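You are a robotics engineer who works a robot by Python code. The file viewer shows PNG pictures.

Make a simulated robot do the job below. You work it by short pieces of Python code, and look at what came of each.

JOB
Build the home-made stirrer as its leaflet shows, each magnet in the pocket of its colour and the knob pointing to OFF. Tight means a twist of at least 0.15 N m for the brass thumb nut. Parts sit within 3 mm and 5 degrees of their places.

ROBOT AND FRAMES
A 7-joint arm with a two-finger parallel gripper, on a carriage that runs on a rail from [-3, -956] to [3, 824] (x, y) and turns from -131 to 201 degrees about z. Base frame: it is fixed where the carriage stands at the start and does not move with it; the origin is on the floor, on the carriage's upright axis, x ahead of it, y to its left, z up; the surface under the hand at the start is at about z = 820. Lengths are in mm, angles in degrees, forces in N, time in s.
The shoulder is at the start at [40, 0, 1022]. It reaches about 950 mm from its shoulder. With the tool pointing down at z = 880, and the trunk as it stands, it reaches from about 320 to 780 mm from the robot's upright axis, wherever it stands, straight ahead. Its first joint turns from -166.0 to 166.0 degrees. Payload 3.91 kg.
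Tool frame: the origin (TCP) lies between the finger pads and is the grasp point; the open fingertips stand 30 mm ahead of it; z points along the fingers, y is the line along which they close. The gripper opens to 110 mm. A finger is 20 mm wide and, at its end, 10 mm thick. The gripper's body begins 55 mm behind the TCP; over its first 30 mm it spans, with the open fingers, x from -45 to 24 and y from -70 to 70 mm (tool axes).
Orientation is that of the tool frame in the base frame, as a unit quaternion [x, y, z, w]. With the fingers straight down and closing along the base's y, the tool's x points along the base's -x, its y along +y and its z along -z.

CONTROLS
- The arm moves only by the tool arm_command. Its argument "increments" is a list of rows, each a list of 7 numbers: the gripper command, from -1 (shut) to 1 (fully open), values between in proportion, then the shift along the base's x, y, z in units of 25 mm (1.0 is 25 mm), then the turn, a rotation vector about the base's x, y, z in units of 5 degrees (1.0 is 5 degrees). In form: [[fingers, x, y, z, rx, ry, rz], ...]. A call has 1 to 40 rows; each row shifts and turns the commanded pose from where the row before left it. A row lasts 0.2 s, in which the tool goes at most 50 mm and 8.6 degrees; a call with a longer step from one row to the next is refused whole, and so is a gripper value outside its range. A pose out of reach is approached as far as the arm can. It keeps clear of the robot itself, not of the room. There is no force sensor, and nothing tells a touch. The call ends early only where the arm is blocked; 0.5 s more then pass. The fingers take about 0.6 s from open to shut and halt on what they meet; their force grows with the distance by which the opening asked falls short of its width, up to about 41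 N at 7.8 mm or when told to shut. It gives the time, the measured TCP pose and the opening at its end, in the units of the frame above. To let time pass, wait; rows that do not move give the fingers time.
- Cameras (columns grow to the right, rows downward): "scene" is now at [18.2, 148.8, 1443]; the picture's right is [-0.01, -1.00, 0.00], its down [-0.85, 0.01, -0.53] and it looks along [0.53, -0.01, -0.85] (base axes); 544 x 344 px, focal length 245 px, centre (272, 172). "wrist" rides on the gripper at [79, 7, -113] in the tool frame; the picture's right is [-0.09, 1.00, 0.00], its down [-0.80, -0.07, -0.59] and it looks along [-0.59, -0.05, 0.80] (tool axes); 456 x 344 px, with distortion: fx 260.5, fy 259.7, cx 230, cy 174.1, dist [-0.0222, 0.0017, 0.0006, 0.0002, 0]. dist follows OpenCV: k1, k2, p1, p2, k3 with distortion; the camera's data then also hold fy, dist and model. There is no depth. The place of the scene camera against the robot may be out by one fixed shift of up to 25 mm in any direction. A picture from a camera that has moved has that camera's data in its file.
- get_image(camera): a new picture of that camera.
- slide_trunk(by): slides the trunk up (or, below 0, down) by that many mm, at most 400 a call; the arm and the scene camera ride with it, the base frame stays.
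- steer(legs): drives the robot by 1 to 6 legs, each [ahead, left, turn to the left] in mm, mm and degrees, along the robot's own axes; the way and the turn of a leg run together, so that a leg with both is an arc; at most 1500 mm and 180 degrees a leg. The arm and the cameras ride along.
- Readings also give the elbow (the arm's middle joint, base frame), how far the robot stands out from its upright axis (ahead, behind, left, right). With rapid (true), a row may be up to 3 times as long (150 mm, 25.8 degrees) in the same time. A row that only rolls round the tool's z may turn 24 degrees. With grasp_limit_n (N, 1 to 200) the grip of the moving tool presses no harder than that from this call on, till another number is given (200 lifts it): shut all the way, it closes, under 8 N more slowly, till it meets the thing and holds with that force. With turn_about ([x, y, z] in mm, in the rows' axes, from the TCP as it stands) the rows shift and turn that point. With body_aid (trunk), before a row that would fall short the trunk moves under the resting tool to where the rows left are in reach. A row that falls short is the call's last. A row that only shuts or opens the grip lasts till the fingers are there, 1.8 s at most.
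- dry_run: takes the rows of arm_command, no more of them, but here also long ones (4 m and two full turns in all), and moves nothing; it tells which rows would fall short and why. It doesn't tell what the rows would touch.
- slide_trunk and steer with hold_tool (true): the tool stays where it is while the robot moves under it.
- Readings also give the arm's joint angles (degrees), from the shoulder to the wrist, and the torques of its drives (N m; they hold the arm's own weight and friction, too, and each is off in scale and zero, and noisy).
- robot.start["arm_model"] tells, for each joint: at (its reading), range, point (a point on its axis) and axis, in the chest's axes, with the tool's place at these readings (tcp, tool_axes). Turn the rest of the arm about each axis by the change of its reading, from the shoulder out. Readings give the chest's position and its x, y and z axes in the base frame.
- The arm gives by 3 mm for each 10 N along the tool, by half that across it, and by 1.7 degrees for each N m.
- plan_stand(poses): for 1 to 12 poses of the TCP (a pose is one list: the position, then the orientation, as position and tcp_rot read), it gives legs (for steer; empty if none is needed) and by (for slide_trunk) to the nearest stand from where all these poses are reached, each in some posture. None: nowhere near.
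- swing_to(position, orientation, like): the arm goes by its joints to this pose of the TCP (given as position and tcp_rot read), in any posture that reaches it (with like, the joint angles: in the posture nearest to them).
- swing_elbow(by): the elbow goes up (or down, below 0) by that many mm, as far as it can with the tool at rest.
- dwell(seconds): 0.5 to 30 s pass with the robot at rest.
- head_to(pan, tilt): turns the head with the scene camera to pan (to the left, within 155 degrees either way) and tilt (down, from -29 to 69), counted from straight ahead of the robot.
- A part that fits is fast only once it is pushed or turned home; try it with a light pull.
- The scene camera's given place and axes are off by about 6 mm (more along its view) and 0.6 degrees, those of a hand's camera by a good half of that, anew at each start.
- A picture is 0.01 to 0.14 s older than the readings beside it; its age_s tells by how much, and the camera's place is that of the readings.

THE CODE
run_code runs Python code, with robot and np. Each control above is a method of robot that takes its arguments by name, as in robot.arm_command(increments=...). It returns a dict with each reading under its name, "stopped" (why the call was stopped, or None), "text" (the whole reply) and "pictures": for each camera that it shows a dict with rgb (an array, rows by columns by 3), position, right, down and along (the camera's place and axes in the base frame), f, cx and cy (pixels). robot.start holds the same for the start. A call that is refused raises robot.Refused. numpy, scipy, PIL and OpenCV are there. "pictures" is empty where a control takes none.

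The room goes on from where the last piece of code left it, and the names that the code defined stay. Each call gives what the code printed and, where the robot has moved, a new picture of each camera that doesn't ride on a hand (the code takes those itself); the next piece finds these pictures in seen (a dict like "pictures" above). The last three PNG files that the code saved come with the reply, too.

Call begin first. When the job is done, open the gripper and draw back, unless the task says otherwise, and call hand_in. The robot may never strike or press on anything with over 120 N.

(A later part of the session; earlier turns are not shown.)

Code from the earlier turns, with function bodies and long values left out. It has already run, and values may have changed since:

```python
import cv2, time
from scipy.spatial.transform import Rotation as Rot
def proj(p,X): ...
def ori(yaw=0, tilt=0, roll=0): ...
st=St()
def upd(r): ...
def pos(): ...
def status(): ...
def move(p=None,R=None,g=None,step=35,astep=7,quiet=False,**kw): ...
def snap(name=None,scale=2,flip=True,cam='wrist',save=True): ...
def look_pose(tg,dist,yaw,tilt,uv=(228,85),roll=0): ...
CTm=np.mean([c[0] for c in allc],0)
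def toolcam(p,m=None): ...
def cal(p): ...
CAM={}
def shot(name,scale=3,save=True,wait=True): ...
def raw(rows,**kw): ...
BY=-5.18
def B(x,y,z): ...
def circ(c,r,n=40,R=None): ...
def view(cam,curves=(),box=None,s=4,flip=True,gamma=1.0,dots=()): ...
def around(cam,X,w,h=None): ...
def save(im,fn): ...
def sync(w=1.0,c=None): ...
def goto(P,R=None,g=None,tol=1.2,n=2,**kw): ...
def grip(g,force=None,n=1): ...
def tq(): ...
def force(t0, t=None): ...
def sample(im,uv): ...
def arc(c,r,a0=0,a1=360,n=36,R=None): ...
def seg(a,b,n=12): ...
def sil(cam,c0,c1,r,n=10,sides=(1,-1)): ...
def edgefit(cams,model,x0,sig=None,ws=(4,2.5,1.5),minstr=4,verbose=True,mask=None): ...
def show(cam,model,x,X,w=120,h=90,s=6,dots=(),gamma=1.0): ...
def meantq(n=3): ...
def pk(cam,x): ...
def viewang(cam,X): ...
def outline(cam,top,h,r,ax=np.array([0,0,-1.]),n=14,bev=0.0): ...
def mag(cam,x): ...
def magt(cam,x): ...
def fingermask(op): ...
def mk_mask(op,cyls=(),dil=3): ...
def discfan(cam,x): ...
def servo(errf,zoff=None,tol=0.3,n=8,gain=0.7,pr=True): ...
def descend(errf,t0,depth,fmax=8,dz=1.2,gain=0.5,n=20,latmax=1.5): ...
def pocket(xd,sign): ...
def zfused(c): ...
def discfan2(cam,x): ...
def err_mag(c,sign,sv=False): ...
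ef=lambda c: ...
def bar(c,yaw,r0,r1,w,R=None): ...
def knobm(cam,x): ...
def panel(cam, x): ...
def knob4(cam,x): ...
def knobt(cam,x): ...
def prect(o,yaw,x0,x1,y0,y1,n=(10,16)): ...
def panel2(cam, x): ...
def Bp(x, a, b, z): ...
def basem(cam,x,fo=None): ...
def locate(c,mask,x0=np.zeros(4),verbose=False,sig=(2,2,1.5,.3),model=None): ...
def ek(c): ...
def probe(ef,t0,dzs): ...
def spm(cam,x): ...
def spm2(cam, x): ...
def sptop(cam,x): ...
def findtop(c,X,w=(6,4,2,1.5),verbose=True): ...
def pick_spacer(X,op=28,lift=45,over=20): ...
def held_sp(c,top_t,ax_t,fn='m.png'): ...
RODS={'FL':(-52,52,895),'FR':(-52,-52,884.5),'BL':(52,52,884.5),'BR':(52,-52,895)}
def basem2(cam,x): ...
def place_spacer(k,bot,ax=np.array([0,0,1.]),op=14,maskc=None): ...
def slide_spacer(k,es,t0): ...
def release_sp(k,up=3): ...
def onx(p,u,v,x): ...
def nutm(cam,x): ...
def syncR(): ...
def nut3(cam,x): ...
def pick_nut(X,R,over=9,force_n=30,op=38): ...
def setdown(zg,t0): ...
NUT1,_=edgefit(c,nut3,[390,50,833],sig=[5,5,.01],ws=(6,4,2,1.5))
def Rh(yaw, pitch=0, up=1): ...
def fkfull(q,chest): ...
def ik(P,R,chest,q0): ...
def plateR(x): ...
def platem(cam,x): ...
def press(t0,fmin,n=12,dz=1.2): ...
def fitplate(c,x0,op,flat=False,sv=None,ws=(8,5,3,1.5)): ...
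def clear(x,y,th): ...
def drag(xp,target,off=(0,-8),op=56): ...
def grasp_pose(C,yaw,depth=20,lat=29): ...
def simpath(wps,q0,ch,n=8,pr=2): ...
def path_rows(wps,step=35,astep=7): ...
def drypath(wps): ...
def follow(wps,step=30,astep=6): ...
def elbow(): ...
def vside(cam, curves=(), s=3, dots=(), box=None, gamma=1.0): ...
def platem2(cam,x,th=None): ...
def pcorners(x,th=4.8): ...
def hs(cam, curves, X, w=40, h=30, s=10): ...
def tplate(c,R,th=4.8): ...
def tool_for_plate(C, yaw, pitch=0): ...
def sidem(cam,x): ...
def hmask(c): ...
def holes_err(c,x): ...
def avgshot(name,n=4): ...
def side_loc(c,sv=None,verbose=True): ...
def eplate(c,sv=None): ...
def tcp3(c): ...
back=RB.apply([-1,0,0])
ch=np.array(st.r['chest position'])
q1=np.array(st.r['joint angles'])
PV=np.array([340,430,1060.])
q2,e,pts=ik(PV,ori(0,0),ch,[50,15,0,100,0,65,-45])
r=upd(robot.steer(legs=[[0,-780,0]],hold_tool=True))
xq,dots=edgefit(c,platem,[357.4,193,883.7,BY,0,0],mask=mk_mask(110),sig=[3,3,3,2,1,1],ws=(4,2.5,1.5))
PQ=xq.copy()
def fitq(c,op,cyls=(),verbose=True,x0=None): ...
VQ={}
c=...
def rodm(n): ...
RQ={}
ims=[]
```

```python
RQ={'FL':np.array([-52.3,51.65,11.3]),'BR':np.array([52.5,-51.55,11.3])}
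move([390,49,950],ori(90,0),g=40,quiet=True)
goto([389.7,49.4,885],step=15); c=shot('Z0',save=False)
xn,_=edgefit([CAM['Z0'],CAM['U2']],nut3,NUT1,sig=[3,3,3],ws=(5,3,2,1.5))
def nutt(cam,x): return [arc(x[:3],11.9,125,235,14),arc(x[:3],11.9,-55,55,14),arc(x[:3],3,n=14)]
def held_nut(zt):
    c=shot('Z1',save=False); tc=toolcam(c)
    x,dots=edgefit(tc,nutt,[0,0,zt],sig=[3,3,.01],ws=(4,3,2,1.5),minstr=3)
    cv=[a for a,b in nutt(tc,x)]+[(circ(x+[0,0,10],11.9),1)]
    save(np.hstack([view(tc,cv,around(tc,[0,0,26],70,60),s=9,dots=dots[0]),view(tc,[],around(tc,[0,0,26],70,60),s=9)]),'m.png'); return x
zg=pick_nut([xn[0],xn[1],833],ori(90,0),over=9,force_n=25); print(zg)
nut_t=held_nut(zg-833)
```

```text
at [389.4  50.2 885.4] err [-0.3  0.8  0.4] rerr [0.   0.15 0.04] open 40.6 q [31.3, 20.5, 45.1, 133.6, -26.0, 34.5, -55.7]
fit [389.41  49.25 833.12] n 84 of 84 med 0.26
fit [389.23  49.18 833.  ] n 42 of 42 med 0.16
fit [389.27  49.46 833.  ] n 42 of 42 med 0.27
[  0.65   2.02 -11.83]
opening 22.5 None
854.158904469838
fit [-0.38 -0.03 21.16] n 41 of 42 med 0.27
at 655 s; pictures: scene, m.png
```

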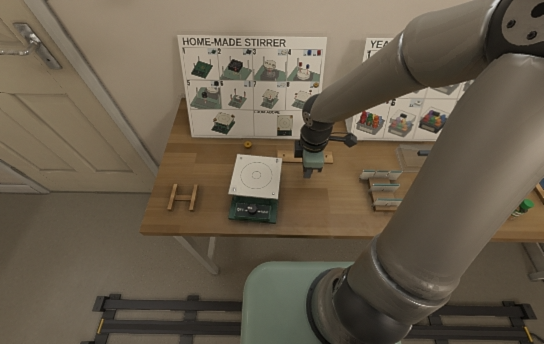

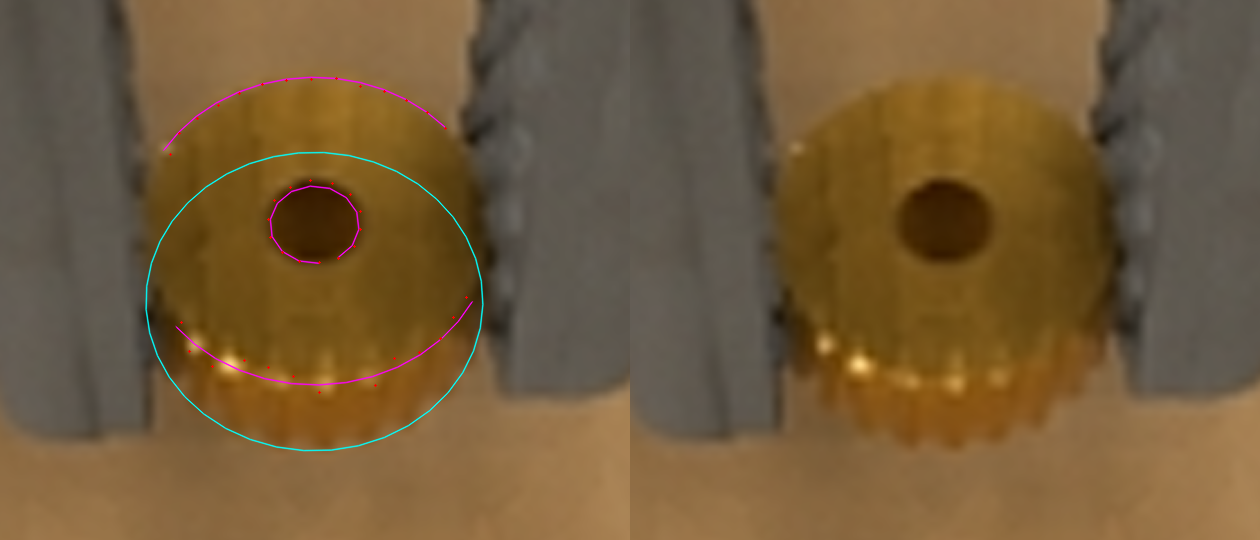

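```python
nut_b=np.array([-0.5,0,35.2]); K='BR'
def rodtip(x,k): return x[:3]+plateR(x).apply(RQ[k])
def en(c,verbose=False):
    x=fitq(c,24,[(nut_b,12.5,21,35)],verbose=verbose); return rodtip(x,K)-(c['tcpf']+c['Rf'].apply(nut_b))
move([389,49,965],quiet=True)
X=rodtip(PQ,K)
move([X[0],X[1],965],ori(150,0),quiet=True)
goto([X[0],X[1],X[2]+35.2+10],ori(205,0),step=12); print(st.r['text'])
c=shot('Z2',save=False); e=en(c,True); print(e)
move(st.cp+[e[0],e[1],e[2]+4],quiet=True,step=3)
servo(en,3,tol=0.4,n=5); t0=meantq()
e,F=descend(en,t0,8,fmax=3.5,dz=1.0)
c=shot('Z2'); print(edgefit(toolcam(c),nutt,nut_t,sig=[3,3,.01],ws=(4,3,2,1.5),minstr=3)[0])
```

```text
at [405.2 136.6 940.8] err [ 0.4 -0.2 -0.3] rerr [-0.16 -0.24 -0.23] open 22.5 q [39.8, 33.1, 75.2, 124.5, -41.2, 53.9, -144.4]
time: 660.0
position: [405.2, 136.3, 940.9]
tcp_rot: [0.977, 0.214, 0.002, 0.002]
opening: 22.5
joint angles: [39.8, 33.1, 75.2, 124.5, -41.2, 53.9, -144.4]
joint torques: [0.89, -10.78, 5.75, -5.57, -0.19, -0.14, 0.09]
elbow: [230.7, -117.0, 1334.6]
joints allow a turn about the tool's z of: [360.0, -50.0]
trunk travel left (down, up): [-467.0, 123.0]
robot x, y, heading: [0.2, -9.1, 0.7]
stands out: [505.0, 209.0, 1045.0, 1158.0]
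chest position: [-0.6, -8.1, 1022.5]
chest axes: [[1.0, 0.0099, 0.0001], [-0.0099, 1.0, 0.0], [-0.0001, 0.0, 1.0]]
head pan, tilt: [-0.1, 57.9]
fit [ 3.5819e+02  1.9227e+02  8.8371e+02 -5.6100e+00  1.3500e+00  5.0000e-02] n 47 of 104 med 0.18
[  0.43112849  -0.42414023 -12.25431758]
servo [ 1.69 -0.93 -0.56]
servo [ 0.58 -0.93 -2.15]
servo [-0.38 -0.03 -2.37]
z 935.1 e [ 0.05 -0.54 -2.08] F [-0.  -0.1  0.2]
z 934.1 e [-2.42  1.06 -3.6 ] F [-0.1 -0.3  1. ]
z 933.1 e [ 1.17 -0.18 -1.25] F [-1.  -0.5  0.8]
z 932.1 e [-1.45  1.03 -1.64] F [-0.4 -0.6  1.5]
z 931.1 e [ 1.91 -0.27  0.59] F [ 0.1  0.3 -0.3]
z 930.1 e [-1.2   1.   -1.24] F [-0.4 -0.5  0.7]
z 929.1 e [1.11 0.14 0.16] F [ 0.1  0.2 -0.4]
z 928.1 e [ 1.3  -0.02  0.57] F [-2.8 -0.2  3.2]
z 927.1 e [ 0.73 -0.96  0.88] F [-3.5 -0.4  3.4]
z 926.1 e [1.46 0.18 3.78] F [-3.3 -0.2  2.1]
z 925.1 e [-0.39  0.18  5.41] F [-3.3 -0.2  1.7]
z 924.1 e [-0.47  0.18  5.65] F [-3.2 -0.5  2.5]
z 923.1 e [0.04 0.17 7.38] F [-3.6 -0.3  1. ]
z 922.1 e [0.05 0.18 7.39] F [-2.3  2.7  1.1]
z 921.1 e [-0.01  0.15  7.33] F [-3.3  2.9  2.6]
z 920.1 e [-0.02  0.17  7.3 ] F [-0.1  1.6  7.9]
fit [-0.53 -0.11 21.16] n 40 of 42 med 0.27
[-0.52554016 -0.10635378 21.15955311]
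at 671 s; pictures: scene, Z2.png
```

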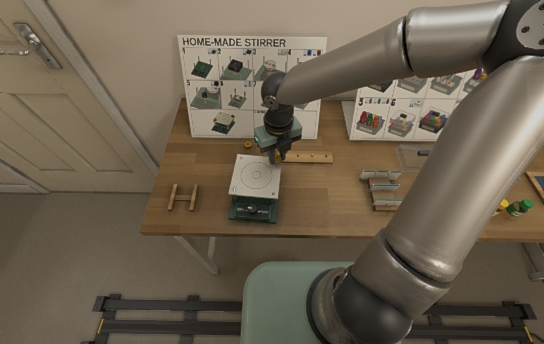

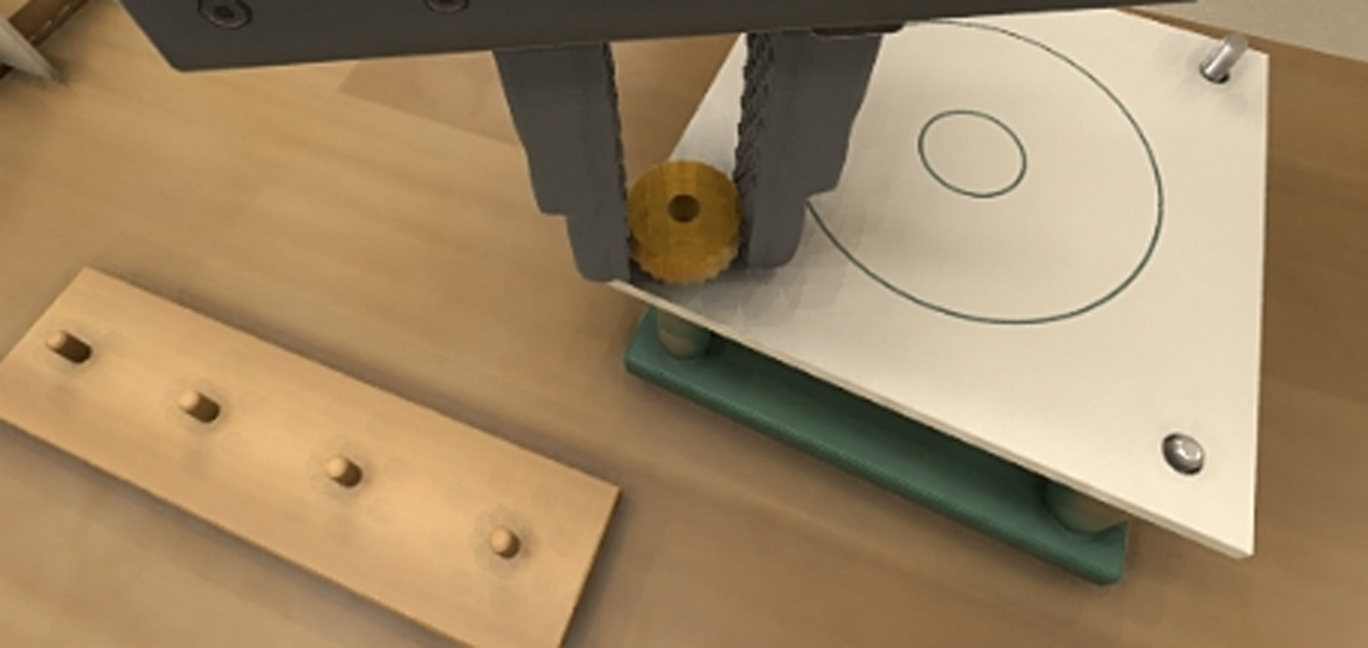

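```python
def roll(deg,dz=0,rate=12,about=None):
    # clockwise seen from above for deg>0
    n=int(np.ceil(abs(deg)/rate)); rows=[[st.g,0,0,dz/n/25,0,0,-deg/n/5]]*n
    kw={}
    if about is not None: kw['turn_about']=[float(v) for v in about]
    r=raw(rows,**kw); Rz=Rot.from_euler('z',-deg,degrees=True)
    if about is not None: st.cp=st.cp+np.array(about)-Rz.apply(about)
    st.cR=Rz*st.cR; st.cp=st.cp+[0,0,dz]
    if r['stopped']: print('STOP',r['stopped'])
    return r
def rep(tag=''):
    c=cal(snap(save=False)); p=tcp3(c); F=force(t0)
    lag=(c['Rf']*st.cR.inv()).as_rotvec(degrees=True)
    print(tag,'cmdz',st.cp[2].round(1),'tcp',p.round(1),'F',F[:3].round(1),'t7',round(tq()[6]-t0[6],2),'J7',st.r['joint angles'][6],'J3',st.r['joint angles'][2],'lag',lag.round(1),'open',st.r['opening']); return p,F,c
move(st.cp+[0,0,0.7],quiet=True); rep('start')
for i in range(6):
    roll(48,rate=8); p,F,c=rep(i)
    if abs(tq()[6]-t0[6])>0.25 or np.linalg.norm(F[:2])>12: break
shot('Z3')
```

```text
start cmdz 920.8 tcp [404.8 136.7 923.1] F [-0.8  4.4 10.5] t7 -0.01 J7 -142.8 J3 72.3 lag [ 0.  -0.2 -0. ] open 22.0
0 cmdz 920.8 tcp [404.3 136.3 923. ] F [-2.4  0.2  7.6] t7 0.03 J7 -104.4 J3 61.4 lag [ 0.1 -0.1 -0.1] open 22.0
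1 cmdz 920.8 tcp [404.4 137.2 923.1] F [-5.9  1.5 10.3] t7 0.06 J7 -65.2 J3 49.3 lag [0.  0.  0.1] open 22.0
2 cmdz 920.8 tcp [404.1 137.1 922.5] F [-5.2  4.6  5.5] t7 0.04 J7 -23.7 J3 37.5 lag [ 0.  -0.1  0.1] open 22.0
3 cmdz 920.8 tcp [404.4 137.4 922.1] F [-4.5  3.8  0.8] t7 0.03 J7 19.5 J3 26.6 lag [-0.2  0.1 -0.2] open 22.0
4 cmdz 920.8 tcp [404.4 137.3 922. ] F [-3.9  4.3  0.3] t7 0.04 J7 64.0 J3 18.7 lag [ 0.1  0.3 -0.1] open 22.0
5 cmdz 920.8 tcp [404.8 137.1 922. ] F [-3.9  4.7 -0.5] t7 0.04 J7 108.0 J3 9.1 lag [ 0.1  0.1 -0. ] open 22.0
at 681 s; pictures: scene, Z3.png
```

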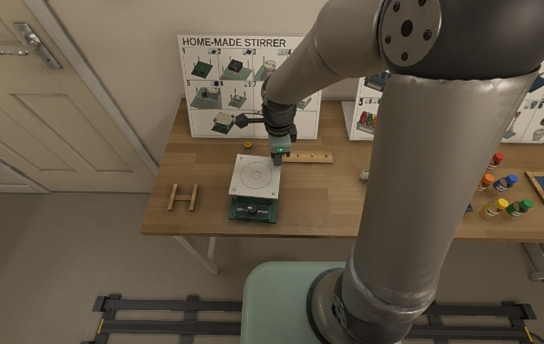

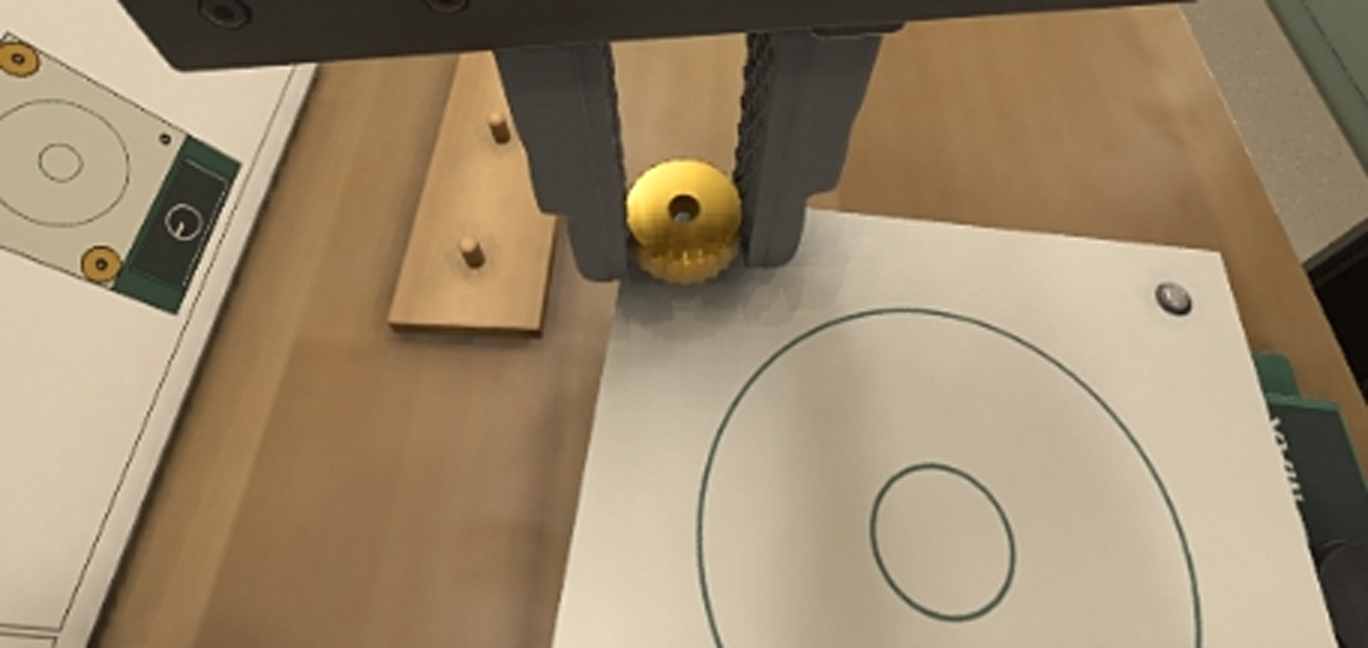

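```python
def nut_rel(c,ztop):
    X,_=edgefit(c,nut3,np.r_[c['tcpf'][:2],ztop],sig=[3,3,.01],ws=(4,3,2,1.5),minstr=3,verbose=False,mask=mk_mask(st.r['opening'],dil=1))
    return X
def rewind(to_j7=-140,zt=None,force_n=10):
    global t0
    grip(34)
    move(st.cp+[0,0,1.0],quiet=True)
    deg=(st.r['joint angles'][6]-to_j7)*1.12
    roll(-min(deg,340),rate=20)
    for i in range(4):
        c=cal(snap(save=False)); zt_=zt+c['tcpf'][2]-zfused(c); X=nut_rel(c,zt_); e=X+[0,0,21]-c['tcpf']; print('centre',e.round(2))
        if np.linalg.norm(e[:2])<0.45 and abs(e[2])<1: break
        move(st.cp+0.7*e,quiet=True)
    t0=meantq(2); grip(0,force_n); return rep('regrip')
def stroke(maxj=150,chunk=30,tmax=0.13,pitch=1.3):
    while st.r['joint angles'][6]<maxj-chunk*0.9:
        roll(chunk,dz=-pitch*chunk/360,rate=8); p,F,c=rep()
        if abs(tq()[6]-t0[6])>tmax: return True
    return False
p,F,c=rep(); ZN=p[2]-21.2
rewind(zt=ZN)
hit=stroke(); print(hit)
shot('Z4')
```

```text
cmdz 920.8 tcp [404.8 137.1 922. ] F [-4.2  4.8  0.1] t7 0.06 J7 108.0 J3 9.0 lag [ 0.1  0.2 -0. ] open 22.0
opening 34.1 None
centre [-1.46  1.05 -0.23]
centre [-0.58  0.1   0.73]
centre [-0.55 -0.42 -0.19]
centre [-0.33 -0.31 -0.18]
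opening 23.2 None
regrip cmdz 922.0 tcp [403.8 136.8 922. ] F [ 0.3  0.1 -0.5] t7 -0.03 J7 -134.3 J3 69.6 lag [-0.2 -0.1 -0.4] open 23.2
 cmdz 921.9 tcp [403.7 137.7 922.1] F [-0.8  0.7  0.5] t7 0.03 J7 -110.5 J3 62.8 lag [ 0.   0.  -0.3] open 23.1
 cmdz 921.8 tcp [403.9 138.4 921.1] F [-0.2  3.8 -2.7] t7 0.04 J7 -86.7 J3 55.6 lag [0.2 0.1 0. ] open 23.1
 cmdz 921.7 tcp [404.2 138.6 921.1] F [ 1.2  4.8 -1.6] t7 -0.03 J7 -61.1 J3 47.8 lag [ 0.1 -0.2 -0.3] open 23.1
 cmdz 921.6 tcp [404.  136.9 922.4] F [ 1.   2.7 -3.7] t7 -0.05 J7 -35.4 J3 40.5 lag [-0.   0.  -0.3] open 23.1
 cmdz 921.5 tcp [404.3 136.5 922.3] F [ 2.2  2.6 -2.9] t7 0.03 J7 -9.2 J3 33.6 lag [ 0.1 -0.2 -0.1] open 23.1
 cmdz 921.4 tcp [404.3 136.5 921.8] F [ 2.7  2.9 -5. ] t7 0.04 J7 18.0 J3 27.0 lag [ 0.1 -0.1 -0.4] open 23.1
 cmdz 921.3 tcp [404.1 136.4 921.5] F [ 1.6  0.9 -3.4] t7 0.06 J7 45.6 J3 20.6 lag [-0.1 -0.2 -0.3] open 23.1
 cmdz 921.2 tcp [403.8 136.3 921.5] F [ 2.2 -1.3 -4. ] t7 0.04 J7 72.8 J3 14.6 lag [-0.1  0.  -0.2] open 23.1
 cmdz 921.0 tcp [404.1 137.  921.5] F [-1.4  0.9 -4.9] t7 0.02 J7 102.0 J3 11.4 lag [-0.2 -0.1 -0.4] open 23.1
 cmdz 920.9 tcp [403.3 136.7 921.4] F [ 1.7  0.7 -6.8] t7 0.03 J7 129.6 J3 5.6 lag [-0.2 -0.2 -0.1] open 23.1
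False
at 701 s; pictures: scene, Z4.png
```

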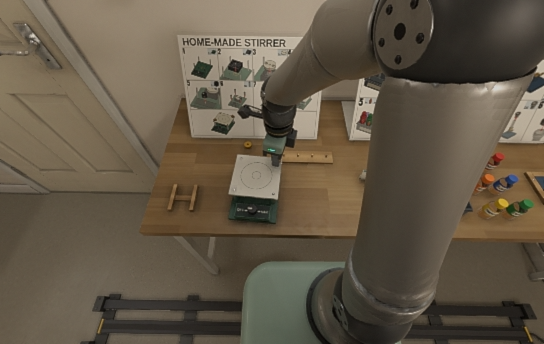

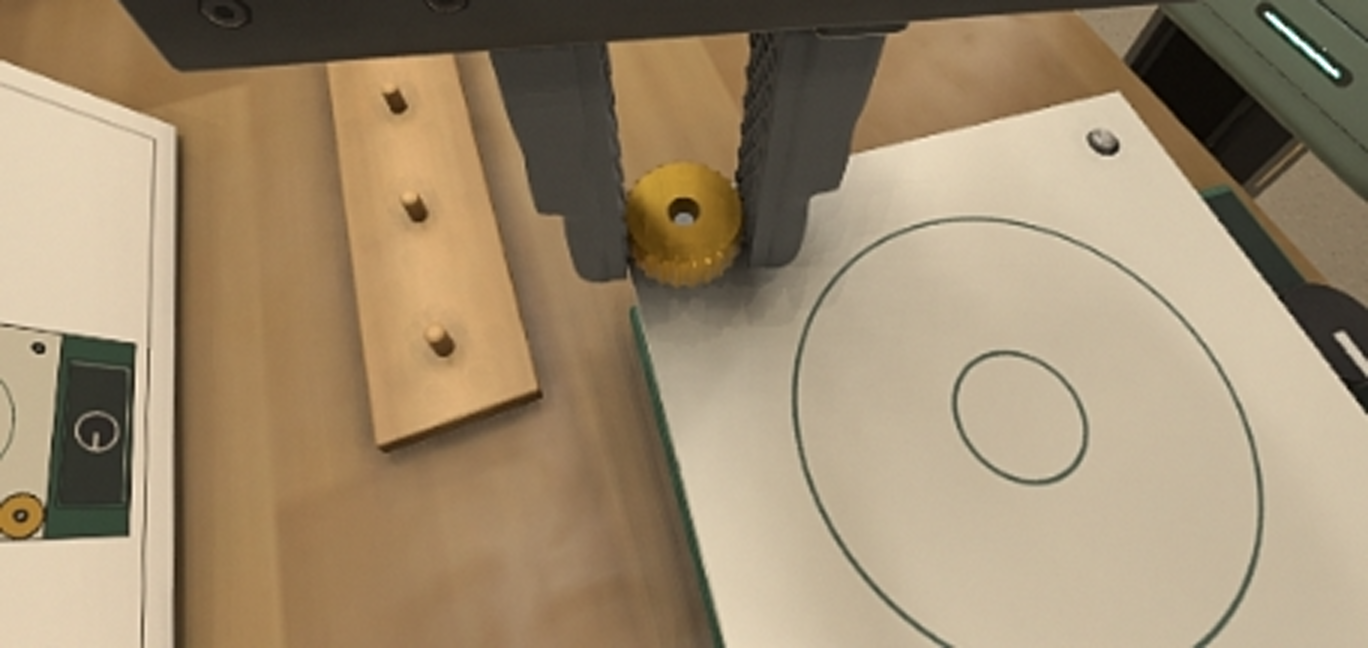

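```python
for s_ in range(3):
    ZN-=1.0
    rewind(zt=ZN)
    hit=stroke(); print('hit',hit)
    if hit: break
c=shot('Z5')
```

```text
opening 34.0 None
centre [ 0.31  0.15 -2.7 ]
centre [-0.18 -0.65 -1.33]
centre [0.79 0.15 0.05]
centre [0.06 0.28 1.36]
opening 22.6 None
regrip cmdz 920.1 tcp [404.5 136.6 922. ] F [ 0.3  0.  -0.6] t7 -0.04 J7 -137.0 J3 68.6 lag [-0.2  0.1 -0.4] open 22.6
 cmdz 920.0 tcp [404.9 135.9 921.7] F [-0.7 -2.4  1.5] t7 0.02 J7 -112.9 J3 61.5 lag [-0.2  0.2 -0.4] open 22.3
 cmdz 919.9 tcp [404.9 136.  921.6] F [-1.3 -2.   3.4] t7 0.01 J7 -88.4 J3 54.0 lag [-0.2  0.1 -0.4] open 22.3
 cmdz 919.8 tcp [404.1 136.  921.3] F [-1.1 -2.2 -0.6] t7 -0.01 J7 -63.1 J3 46.4 lag [-0.3  0.1 -0.5] open 22.3
 cmdz 919.7 tcp [404.6 135.5 921.6] F [-4.3 -0.9  2.3] t7 0.05 J7 -37.6 J3 39.3 lag [ 0.1  0.3 -0.5] open 22.3
 cmdz 919.6 tcp [404.5 135.8 921.2] F [-4.4  2.6 -1.8] t7 0.02 J7 -10.8 J3 32.3 lag [-0.1  0.2 -0.5] open 22.3
 cmdz 919.4 tcp [404.1 136.2 921.2] F [-1.  -0.2 -4.2] t7 0.01 J7 17.8 J3 28.7 lag [-0.2  0.2 -0.4] open 22.3
 cmdz 919.3 tcp [403.9 136.6 921.2] F [-3.3  2.9 -3.7] t7 0.02 J7 44.6 J3 22.3 lag [-0.1  0.3 -0.5] open 22.3
 cmdz 919.2 tcp [403.6 136.6 921. ] F [-2.   4.1 -2.9] t7 -0.02 J7 72.0 J3 16.2 lag [ 0.  -0.1 -0.2] open 22.3
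 cmdz 919.1 tcp [404.4 136.3 921.3] F [-1.1  4.  -3.3] t7 0.04 J7 99.9 J3 10.1 lag [-0.1 -0.1 -0.2] open 22.3
 cmdz 919.0 tcp [404.5 136.8 920.9] F [-0.6  8.2 -3.9] t7 0.02 J7 127.3 J3 4.4 lag [-0.  -0.1  0. ] open 22.3
hit False
opening 34.3 None
centre [-0.65 -0.86 -1.99]
centre [-0.18 -0.08 -0.46]
opening 22.9 None
regrip cmdz 918.6 tcp [403.8 136.5 920.2] F [-0.3 -0.1  0.5] t7 -0.05 J7 -136.6 J3 68.1 lag [-0.  -0.3 -0.1] open 22.9
 cmdz 918.5 tcp [404.  136.5 920.1] F [-3.4  3.3 -2.4] t7 0.08 J7 -112.8 J3 61.2 lag [ 0.1 -0.1 -0.3] open 22.8
 cmdz 918.4 tcp [404.1 136.2 920.5] F [-1.6  4.3 -3. ] t7 0.03 J7 -88.1 J3 53.7 lag [-0.   0.  -0.4] open 22.8
 cmdz 918.3 tcp [404.2 136.  920.5] F [ 1.5  2.1 -0.1] t7 0.03 J7 -62.8 J3 46.2 lag [ 0.1 -0.3 -0.4] open 23.1
 cmdz 918.2 tcp [404.5 136.4 920. ] F [-1.1  2.2 -1. ] t7 0.06 J7 -36.7 J3 38.8 lag [-0.2  0.1 -0.4] open 23.0
 cmdz 918.1 tcp [404.8 137.1 920.3] F [-0.5  0.7 -4.6] t7 0.02 J7 -10.4 J3 32.1 lag [-0.2  0.1 -0.1] open 23.1
 cmdz 918.0 tcp [405.1 136.1 920.3] F [ 1.7  5.  -0.1] t7 0.04 J7 16.5 J3 25.5 lag [-0.1 -0.2 -0. ] open 22.6
 cmdz 917.9 tcp [404.9 136.4 920.2] F [ 2.2  2.5 -3.2] t7 0.04 J7 43.8 J3 19.3 lag [ 0.1  0.  -0.2] open 22.6
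 cmdz 917.8 tcp [404.4 135.8 920.2] F [ 1.9  0.9 -4.3] t7 0.01 J7 71.9 J3 13.2 lag [-0.1 -0.3 -0.2] open 22.6
 cmdz 917.6 tcp [404.6 136.1 920.2] F [ 2.7  1.7 -6.7] t7 -0.0 J7 99.2 J3 7.4 lag [-0.1 -0.2  0.1] open 22.6
 cmdz 917.5 tcp [404.6 136.  919.8] F [-1.   1.2 -3.8] t7 0.04 J7 127.4 J3 1.6 lag [-0.2 -0.1 -0.1] open 22.6
hit False
opening 33.7 None
centre [-1.29 -0.05 -4.01]
centre [ 0.28  0.27 -0.87]
opening 23.4 None
regrip cmdz 915.7 tcp [403.1 135.5 919.7] F [0.1 0.5 0.7] t7 -0.05 J7 -137.0 J3 66.1 lag [-0.2 -0.  -0.1] open 23.4
 cmdz 915.6 tcp [402.5 136.5 919.5] F [-0.6  2.4  3.9] t7 0.02 J7 -113.0 J3 59.1 lag [ 0.3  0.1 -0.3] open 23.4
 cmdz 915.5 tcp [402.2 137.1 919.1] F [ 1.7  6.5 -0.6] t7 -0.02 J7 -88.5 J3 51.7 lag [ 0.4 -0.2 -0.2] open 23.2
 cmdz 915.4 tcp [403.4 135.8 919.5] F [ 2.1  1.9 -0.3] t7 0.06 J7 -62.6 J3 44.0 lag [-0.  -0.1 -0.2] open 22.3
 cmdz 915.3 tcp [404.1 136.  919.6] F [ 2.3  2.8 -0.9] t7 0.03 J7 -36.3 J3 36.9 lag [ 0.1  0.1 -0.6] open 22.3
 cmdz 915.2 tcp [403.7 135.4 918.6] F [ 2.9  3.4 -2.1] t7 -0.01 J7 -9.9 J3 30.2 lag [-0.   0.1 -0.3] open 22.3
 cmdz 915.1 tcp [403.7 135.1 918.9] F [ 5.   3.7 -2.4] t7 0.02 J7 17.4 J3 23.6 lag [ 0.1 -0.3 -0.4] open 22.4
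 cmdz 915.0 tcp [403.5 135.4 918.8] F [1.2 1.2 0.5] t7 -0.05 J7 45.0 J3 17.4 lag [ 0.  -0.4 -0.5] open 22.5
 cmdz 914.9 tcp [404.  135.1 919. ] F [ 1.2  1.5 -0.6] t7 -0.03 J7 71.8 J3 11.5 lag [ 0.2 -0.  -0.2] open 22.5
 cmdz 914.8 tcp [403.5 135.9 918.5] F [ 2.9  0.8 -3.7] t7 0.08 J7 101.7 J3 8.6 lag [-0.2 -0.3 -0.3] open 22.6
 cmdz 914.6 tcp [403.6 136.  918.5] F [ 2.7 -0.8 -3.4] t7 0.08 J7 129.7 J3 2.7 lag [-0.4 -0.3 -0.4] open 22.4
hit False
at 758 s; pictures: scene, Z5.png
```

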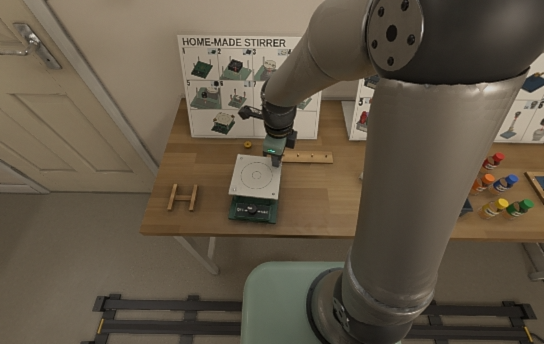

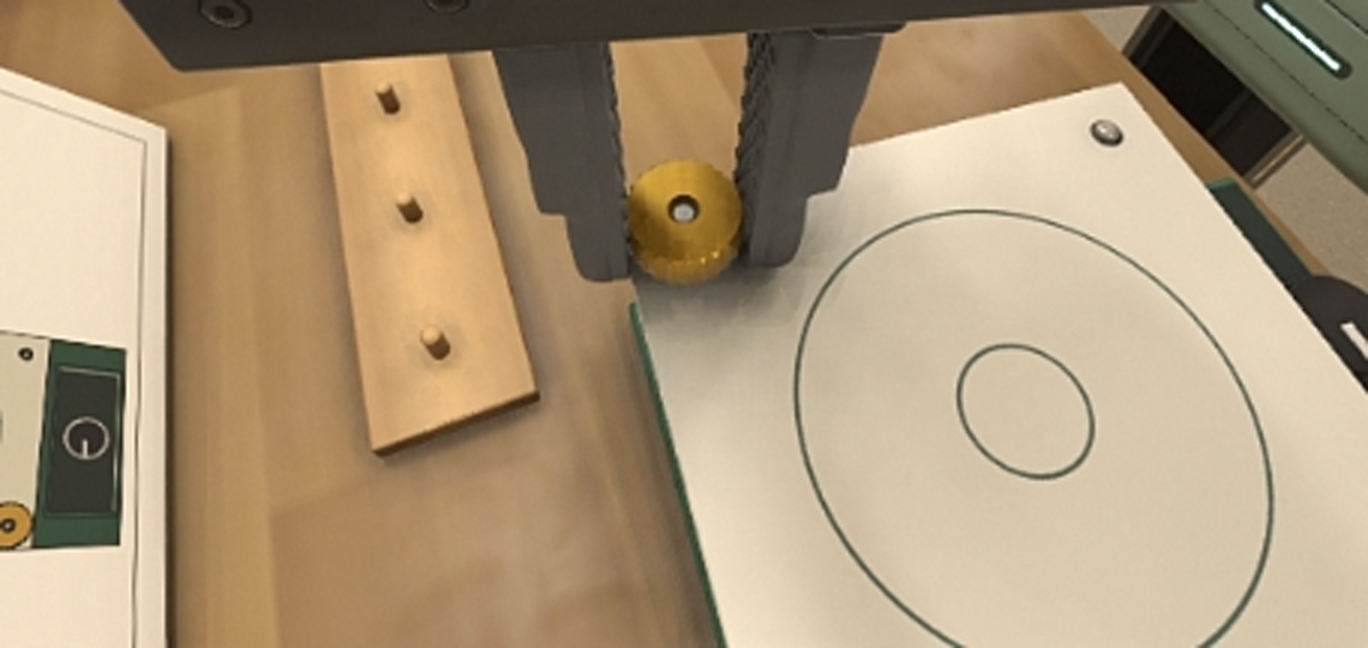

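```python
ZN=897.8
rewind(zt=ZN); t0=meantq(4)
hit=stroke(chunk=20,pitch=1.0); print('hit',hit)
print([round((raw([[st.g,0,0,0,0,0,0]]),tq())[1][6]-t0[6],2) for _ in range(4)])
c=shot('Z6')
```

```text
opening 34.5 None
centre [ 0.28 -0.43 -1.63]
centre [-0.   -0.44 -0.72]
opening 22.9 None
regrip cmdz 914.5 tcp [402.6 135.4 919.2] F [-0.  -0.3 -0.1] t7 0.0 J7 -138.6 J3 66.1 lag [-0.2 -0.2 -0.1] open 22.9
 cmdz 914.4 tcp [401.9 135.2 919.5] F [ 0.2 -2.3  0.4] t7 0.1 J7 -122.5 J3 61.4 lag [-0.1 -0.1 -0.1] open 22.4
 cmdz 914.4 tcp [401.7 135.9 919.4] F [-0.3  1.2  0.3] t7 0.12 J7 -106.3 J3 56.5 lag [-0.  -0.1 -0. ] open 22.4
 cmdz 914.3 tcp [402.6 136.1 919.8] F [-0.6  1.1  0.5] t7 0.17 J7 -89.8 J3 51.5 lag [ 0.   0.1 -0.2] open 22.6
hit True
[np.float64(0.09), np.float64(-0.0), np.float64(-0.01), np.float64(0.06)]
at 771 s; pictures: scene, Z6.png
```

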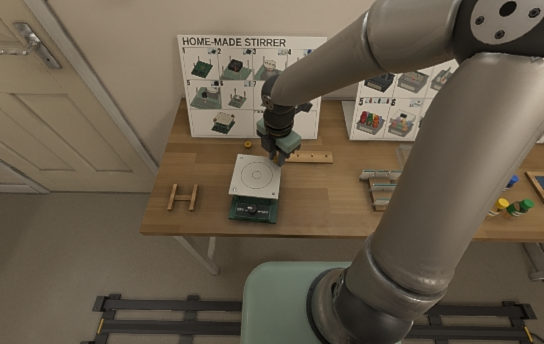

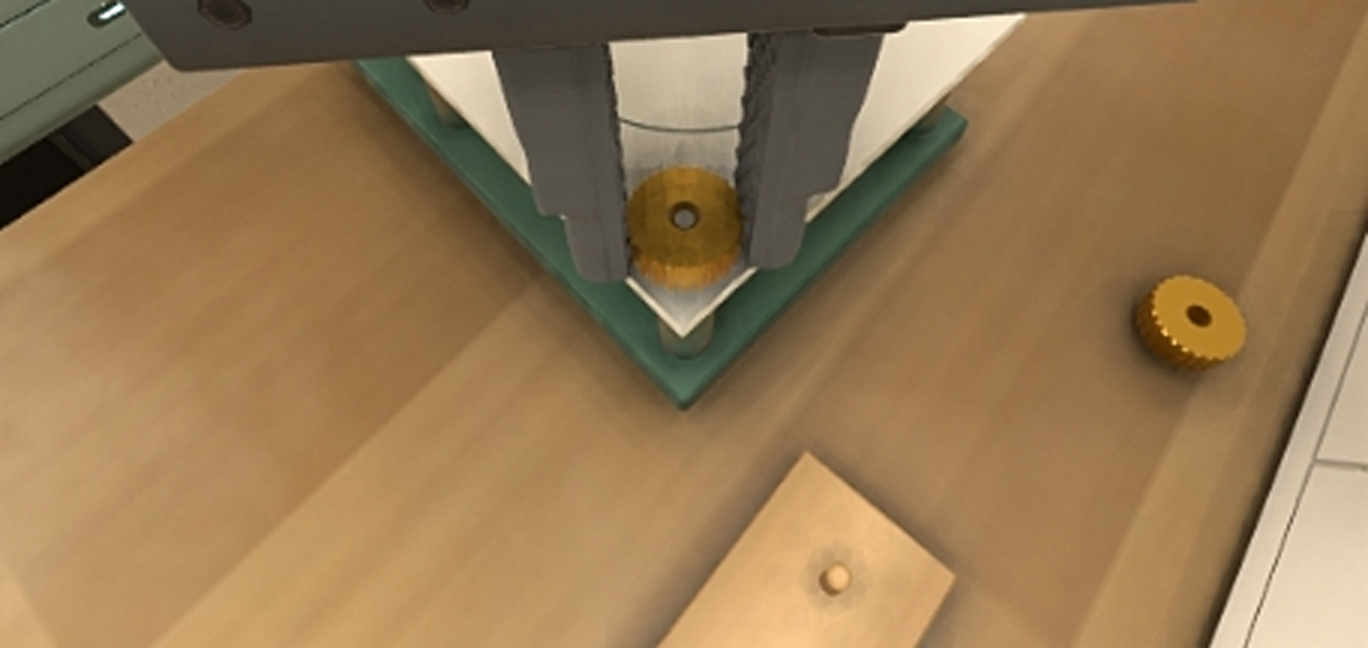

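```python
def ribs(c,zt=21.3):
    tc=toolcam(c); x,_=edgefit(tc,nutt,[0,0,zt],sig=[3,3,.01],ws=(4,3,2,1.5),minstr=3,verbose=False)
    a=np.radians(np.arange(-50,50.1,0.5)); rows=[]
    for r,z in [(12,zz) for zz in np.arange(-1,11,0.25)]:
        rows.append(proj(tc,np.stack([x[0]+r*np.cos(a),x[1]+r*np.sin(a),x[2]+z+0*a],1)))
    return sample(c['rgb'].astype(float),np.array(rows)).astype(np.uint8)
def t7(n=4): return np.array([(raw([[st.g,0,0,0,0,0,0]]),tq())[1][6]-t0[6] for _ in range(n)]).round(2)
def basepose(c):
    # corner of the green base, next to the rod
    return None
strips=[ribs(cal(snap(save=False)))]; frames=[snap(save=False)['rgb']]
for i in range(3):
    roll(4,rate=2); a=tq()[6]-t0[6]; print('10N',round(a,2),t7(2),st.r['joint angles'][6]); c=cal(snap(save=False)); strips.append(ribs(c))
grip(0,22); strips.append(ribs(cal(snap(save=False))))
for i in range(4):
    roll(4,rate=2); a=tq()[6]-t0[6]; b=t7(2); c=cal(snap(save=False)); print('22N',round(a,2),b,st.r['joint angles'][6],c['tcpf'].round(1),(c['Rf']*st.cR.inv()).as_rotvec(degrees=True).round(2)); strips.append(ribs(c))
    if np.mean([a,*b])>0.3: break
save(cv2.resize(np.vstack(strips),None,fx=4,fy=2,interpolation=cv2.INTER_CUBIC),'m.png')
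c=shot('Z7')
```

```text
10N 0.14 [0.14 0.04] -86.5
10N 0.17 [0.12 0.12] -83.3
10N 0.14 [0.13 0.07] -79.3
opening 22.7 None
22N 0.16 [0.15 0.12] -76.4 [403.1 136.4 919.5] [ 0.08 -0.16 -0.06]
22N 0.14 [0.1  0.13] -73.0 [403.5 136.2 919.5] [-0.03  0.09 -0.13]
22N 0.15 [0.14 0.04] -70.1 [403.1 136.4 919.3] [0.25 0.21 0.12]
22N 0.16 [0.13 0.1 ] -65.9 [403.6 136.8 919. ] [-0.1   0.04 -0.29]
at 780 s; pictures: scene, m.png, Z7.png
```

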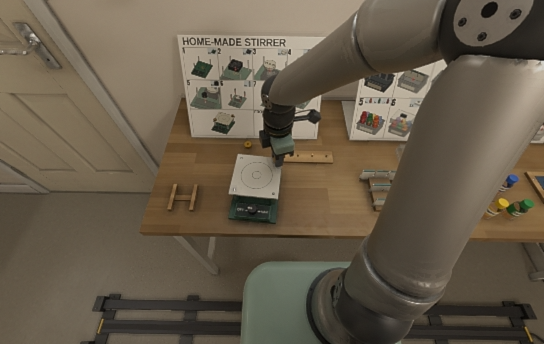

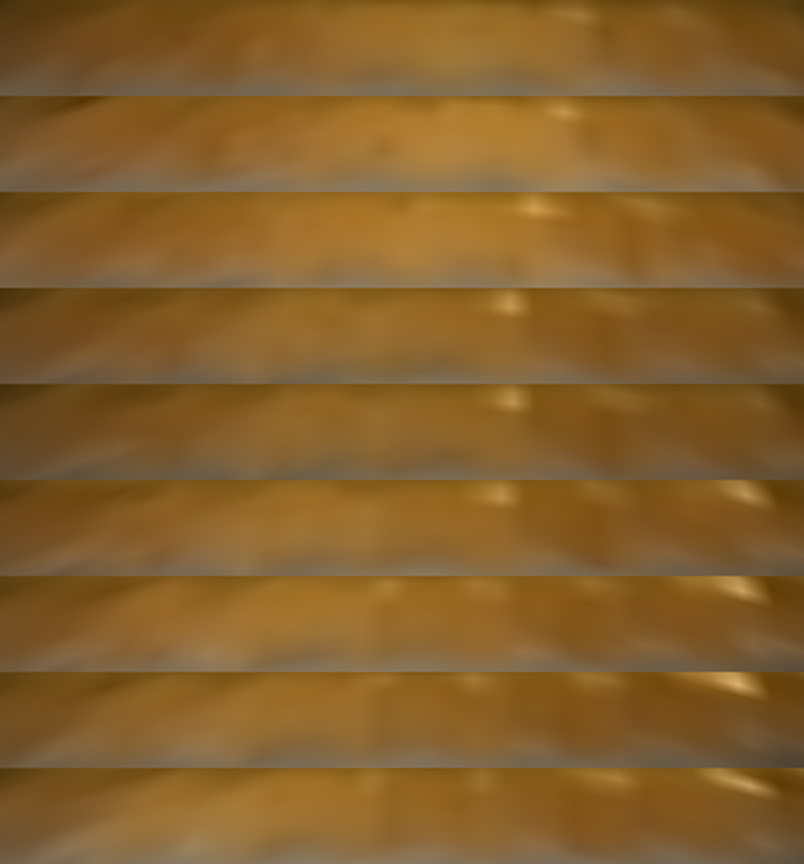

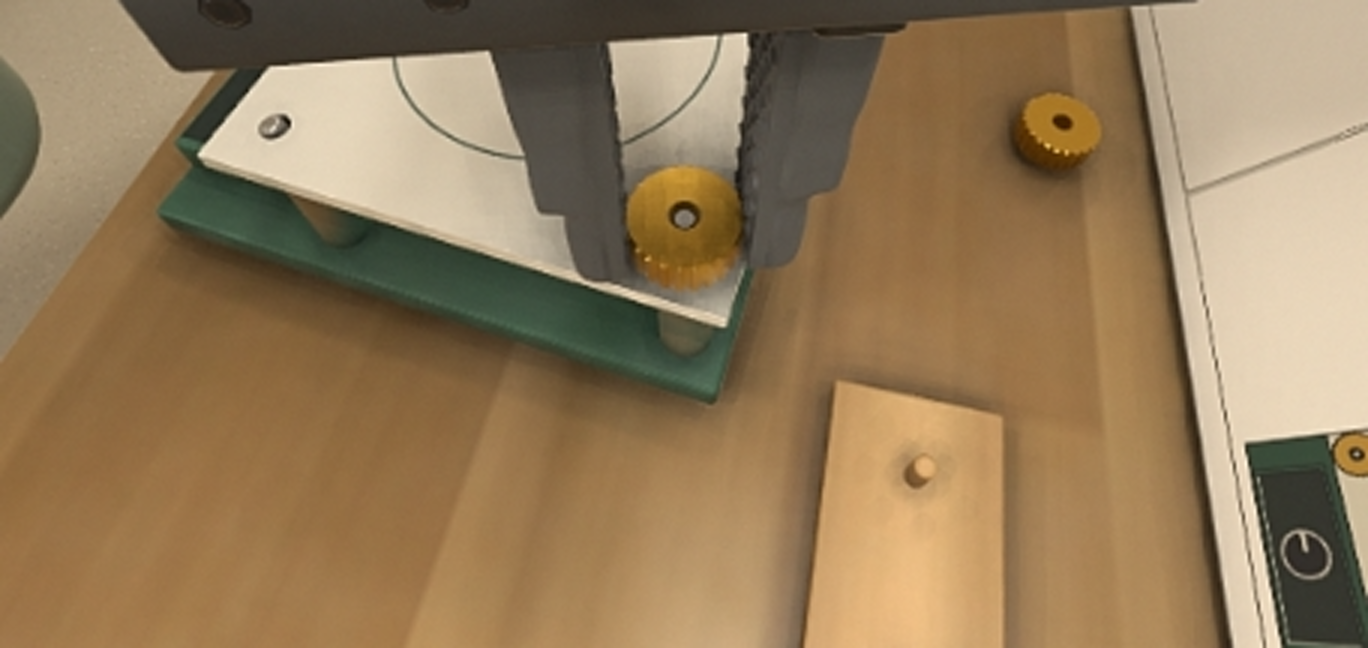

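```python
def sidefit(c,x0,ks,verbose=True):
    def m(cam,x):
        R=plateR(np.r_[x,0,0]); f=lambda a,b,z=0:x[:3]+R.apply([a,b,z]); out=[]
        for k in range(4):
            Rk=Rot.from_euler('z',90*k,degrees=True); a=Rk.apply([65,-62,0]); b=Rk.apply([65,62,0]); z=-4.8 if k in ks else 0
            out.append(seg(f(*a[:2],z),f(*b[:2],z),24))
        return out
    x,dots=edgefit(c,m,x0,sig=[5,5,.3,10],ws=(8,5,3,1.5),mask=mk_mask(24,[(nut_b,12.5,21,35)]),minstr=15,verbose=verbose)
    return x,view(c,[a for a,b in m(c,x)],s=2,dots=dots[0])
x6,i6=sidefit(CAM['Z6'],[356,192,884,-5.6],(0,3)); x7,i7=sidefit(CAM['Z7'],[356,192,884,-5.6],(3,)); x5,i5=sidefit(CAM['Z5'],[356,192,884,-5.6],()); x4,i4=sidefit(CAM['Z4'],[356,192,884,-5.6],())
save(np.vstack([i6,i7]),'m.png')
```

```text
fit [357.29 193.04 884.    -6.02] n 14 of 96 med 0.05
fit [357.92 192.98 884.27  -6.02] n 27 of 96 med 0.04
fit [357.63 193.29 884.23  -5.9 ] n 37 of 96 med 0.06
fit [357.47 193.16 884.05  -5.63] n 38 of 96 med 0.03
at 780 s; pictures: m.png
```

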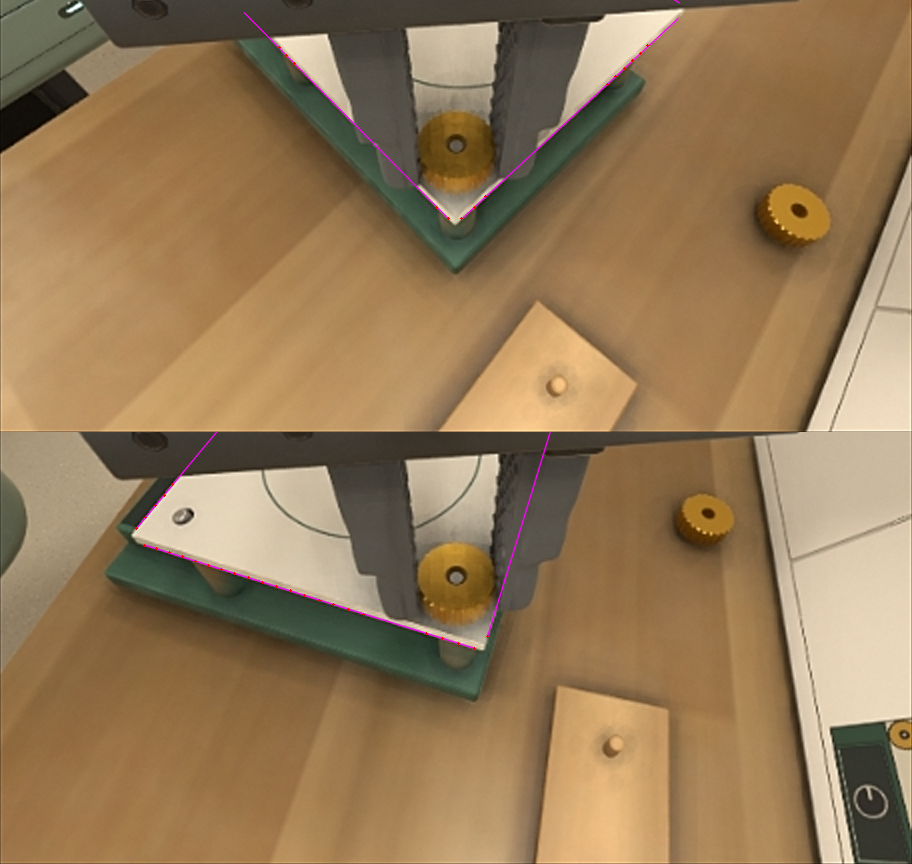

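```python
grip(0,32); strips=[ribs(cal(snap(save=False)))]
for i in range(10):
    roll(6,rate=2); a=tq()[6]-t0[6]; b=t7(2); c=cal(snap(save=False)); strips.append(ribs(c))
    xx,_=sidefit(c,x7,(3,),verbose=False)
    print('32N',round(a,2),b,st.r['joint angles'][6],c['tcpf'].round(1),(c['Rf']*st.cR.inv()).as_rotvec(degrees=True).round(2),'plate',xx.round(1))
    if np.mean([a,*b])>0.33 or abs(xx[3]+6)>1.5: break
save(cv2.resize(np.vstack(strips),None,fx=4,fy=2,interpolation=cv2.INTER_CUBIC),'m.png')
```

```text
opening 22.6 None
32N 0.17 [0.15 0.13] -60.8 [403.6 136.7 918.5] [ 0.01  0.03 -0.19] plate [357.9 192.8 883.9  -6. ]
32N 0.22 [0.16 0.13] -56.1 [403.8 136.2 918.8] [ 0.11 -0.09  0.12] plate [358.2 192.6 884.1  -6.2]
32N 0.2 [0.16 0.13] -50.7 [403.4 136.1 919. ] [ 0.16 -0.14 -0.03] plate [357.5 192.7 884.1  -6.1]
32N 0.19 [0.16 0.09] -45.6 [404.2 136.7 918.7] [ 0.19 -0.19  0.  ] plate [358.4 193.2 884.   -6.2]
32N 0.22 [0.18 0.1 ] -40.1 [403.7 137.  919.3] [ 0.12 -0.12 -0.15] plate [357.7 193.5 884.4  -6.2]
32N 0.23 [0.16 0.15] -34.9 [404.  136.5 918.3] [ 0.16 -0.15 -0.01] plate [357.9 193.1 883.5  -6. ]
32N 0.24 [0.17 0.13] -29.6 [404.  136.5 919.1] [ 0.15 -0.21 -0.02] plate [357.9 193.2 884.2  -6.1]
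32N 0.29 [0.2  0.14] -24.2 [404.  137.  919.1] [ 0.18 -0.15  0.01] plate [357.7 193.6 884.4  -6.1]
32N 0.28 [0.19 0.16] -18.9 [404.  136.7 918.8] [ 0.13 -0.36  0.12] plate [357.7 193.3 884.1  -6. ]
32N 0.24 [0.19 0.14] -13.5 [404.2 135.8 918.9] [ 0.13 -0.14 -0.2 ] plate [358.  192.8 884.3  -6.2]
at 795 s; pictures: scene, m.png
```

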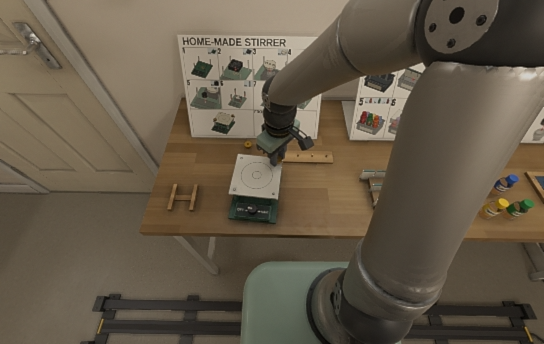

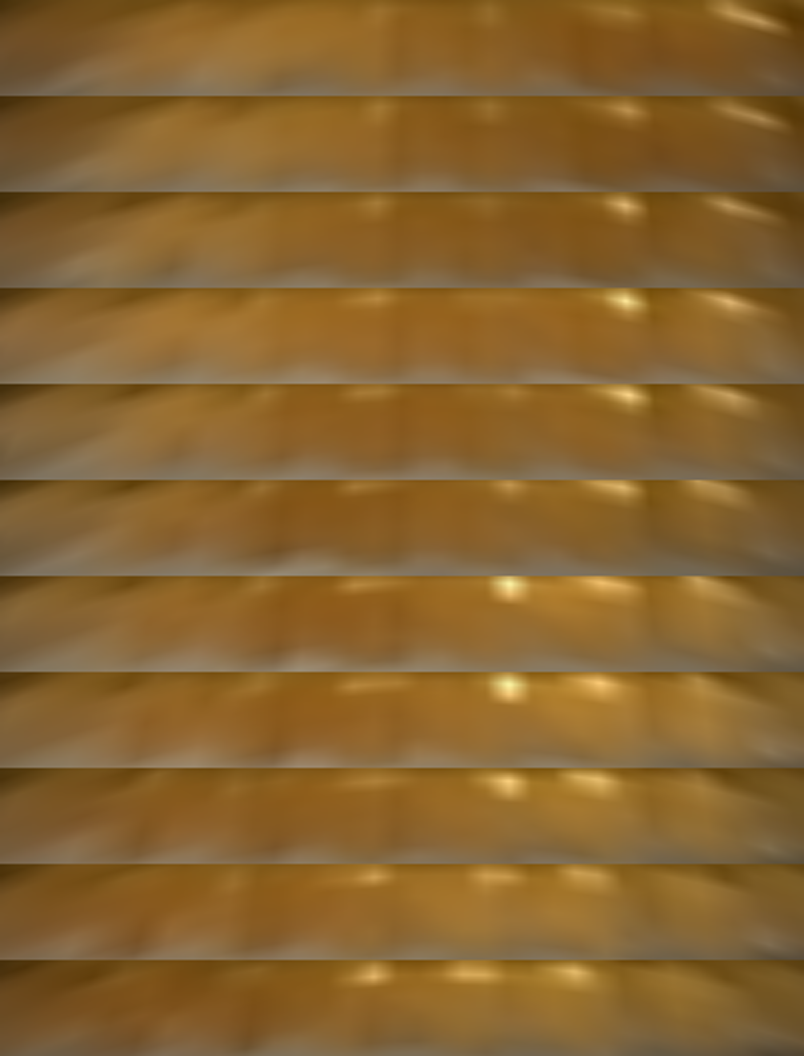

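```python
for i in range(3):
    roll(7,rate=3.5); a=tq()[6]-t0[6]; b=t7(1); c=cal(snap(save=False)); xx,_=sidefit(c,x7,(3,),verbose=False)
    print(round(a,2),b,st.r['joint angles'][6],'plate',xx.round(1))
    if a>0.36 or abs(xx[3]+6)>1.5: break
grip(40); move(st.cp+[0,0,45],step=10,quiet=True)
c=shot('Z8'); syncR(); sync(1.0)
move([480,215,960],ori(0,0),quiet=True)
goto([506,229.3,890],ori(0,0),step=15); c=shot('Z9',save=False)
xn,dots=edgefit([CAM[n] for n in ['Z9','Z7','Z6','S7','S14','V0']],nut3,[506,229.3,834.5],sig=[3,3,3],ws=(5,3,2,1.5))
save(np.hstack([show(CAM[n],nut3,xn,xn,50,50,9,dots[i]) for i,n in enumerate(['Z9','Z7','Z6'])]),'m.png')
```

```text
0.24 [0.2] -7.3 plate [357.7 192.8 883.9  -6.2]
0.13 [0.14] -0.8 plate [358.  192.6 884.2  -6.3]
0.13 [0.07] 5.7 plate [357.5 193.4 883.8  -6.2]
opening 40.3 None
at [505.7 229.1 890.8] err [-0.3 -0.2  0.8] rerr [-0.22 -0.01 -0.16] open 40.3 q [-11.1, 34.6, 20.7, 101.3, -16.1, 47.2, 40.2]
fit [507.91 230.48 832.52] n 233 of 252 med 0.49
at 803 s; pictures: scene, Z8.png, m.png
```

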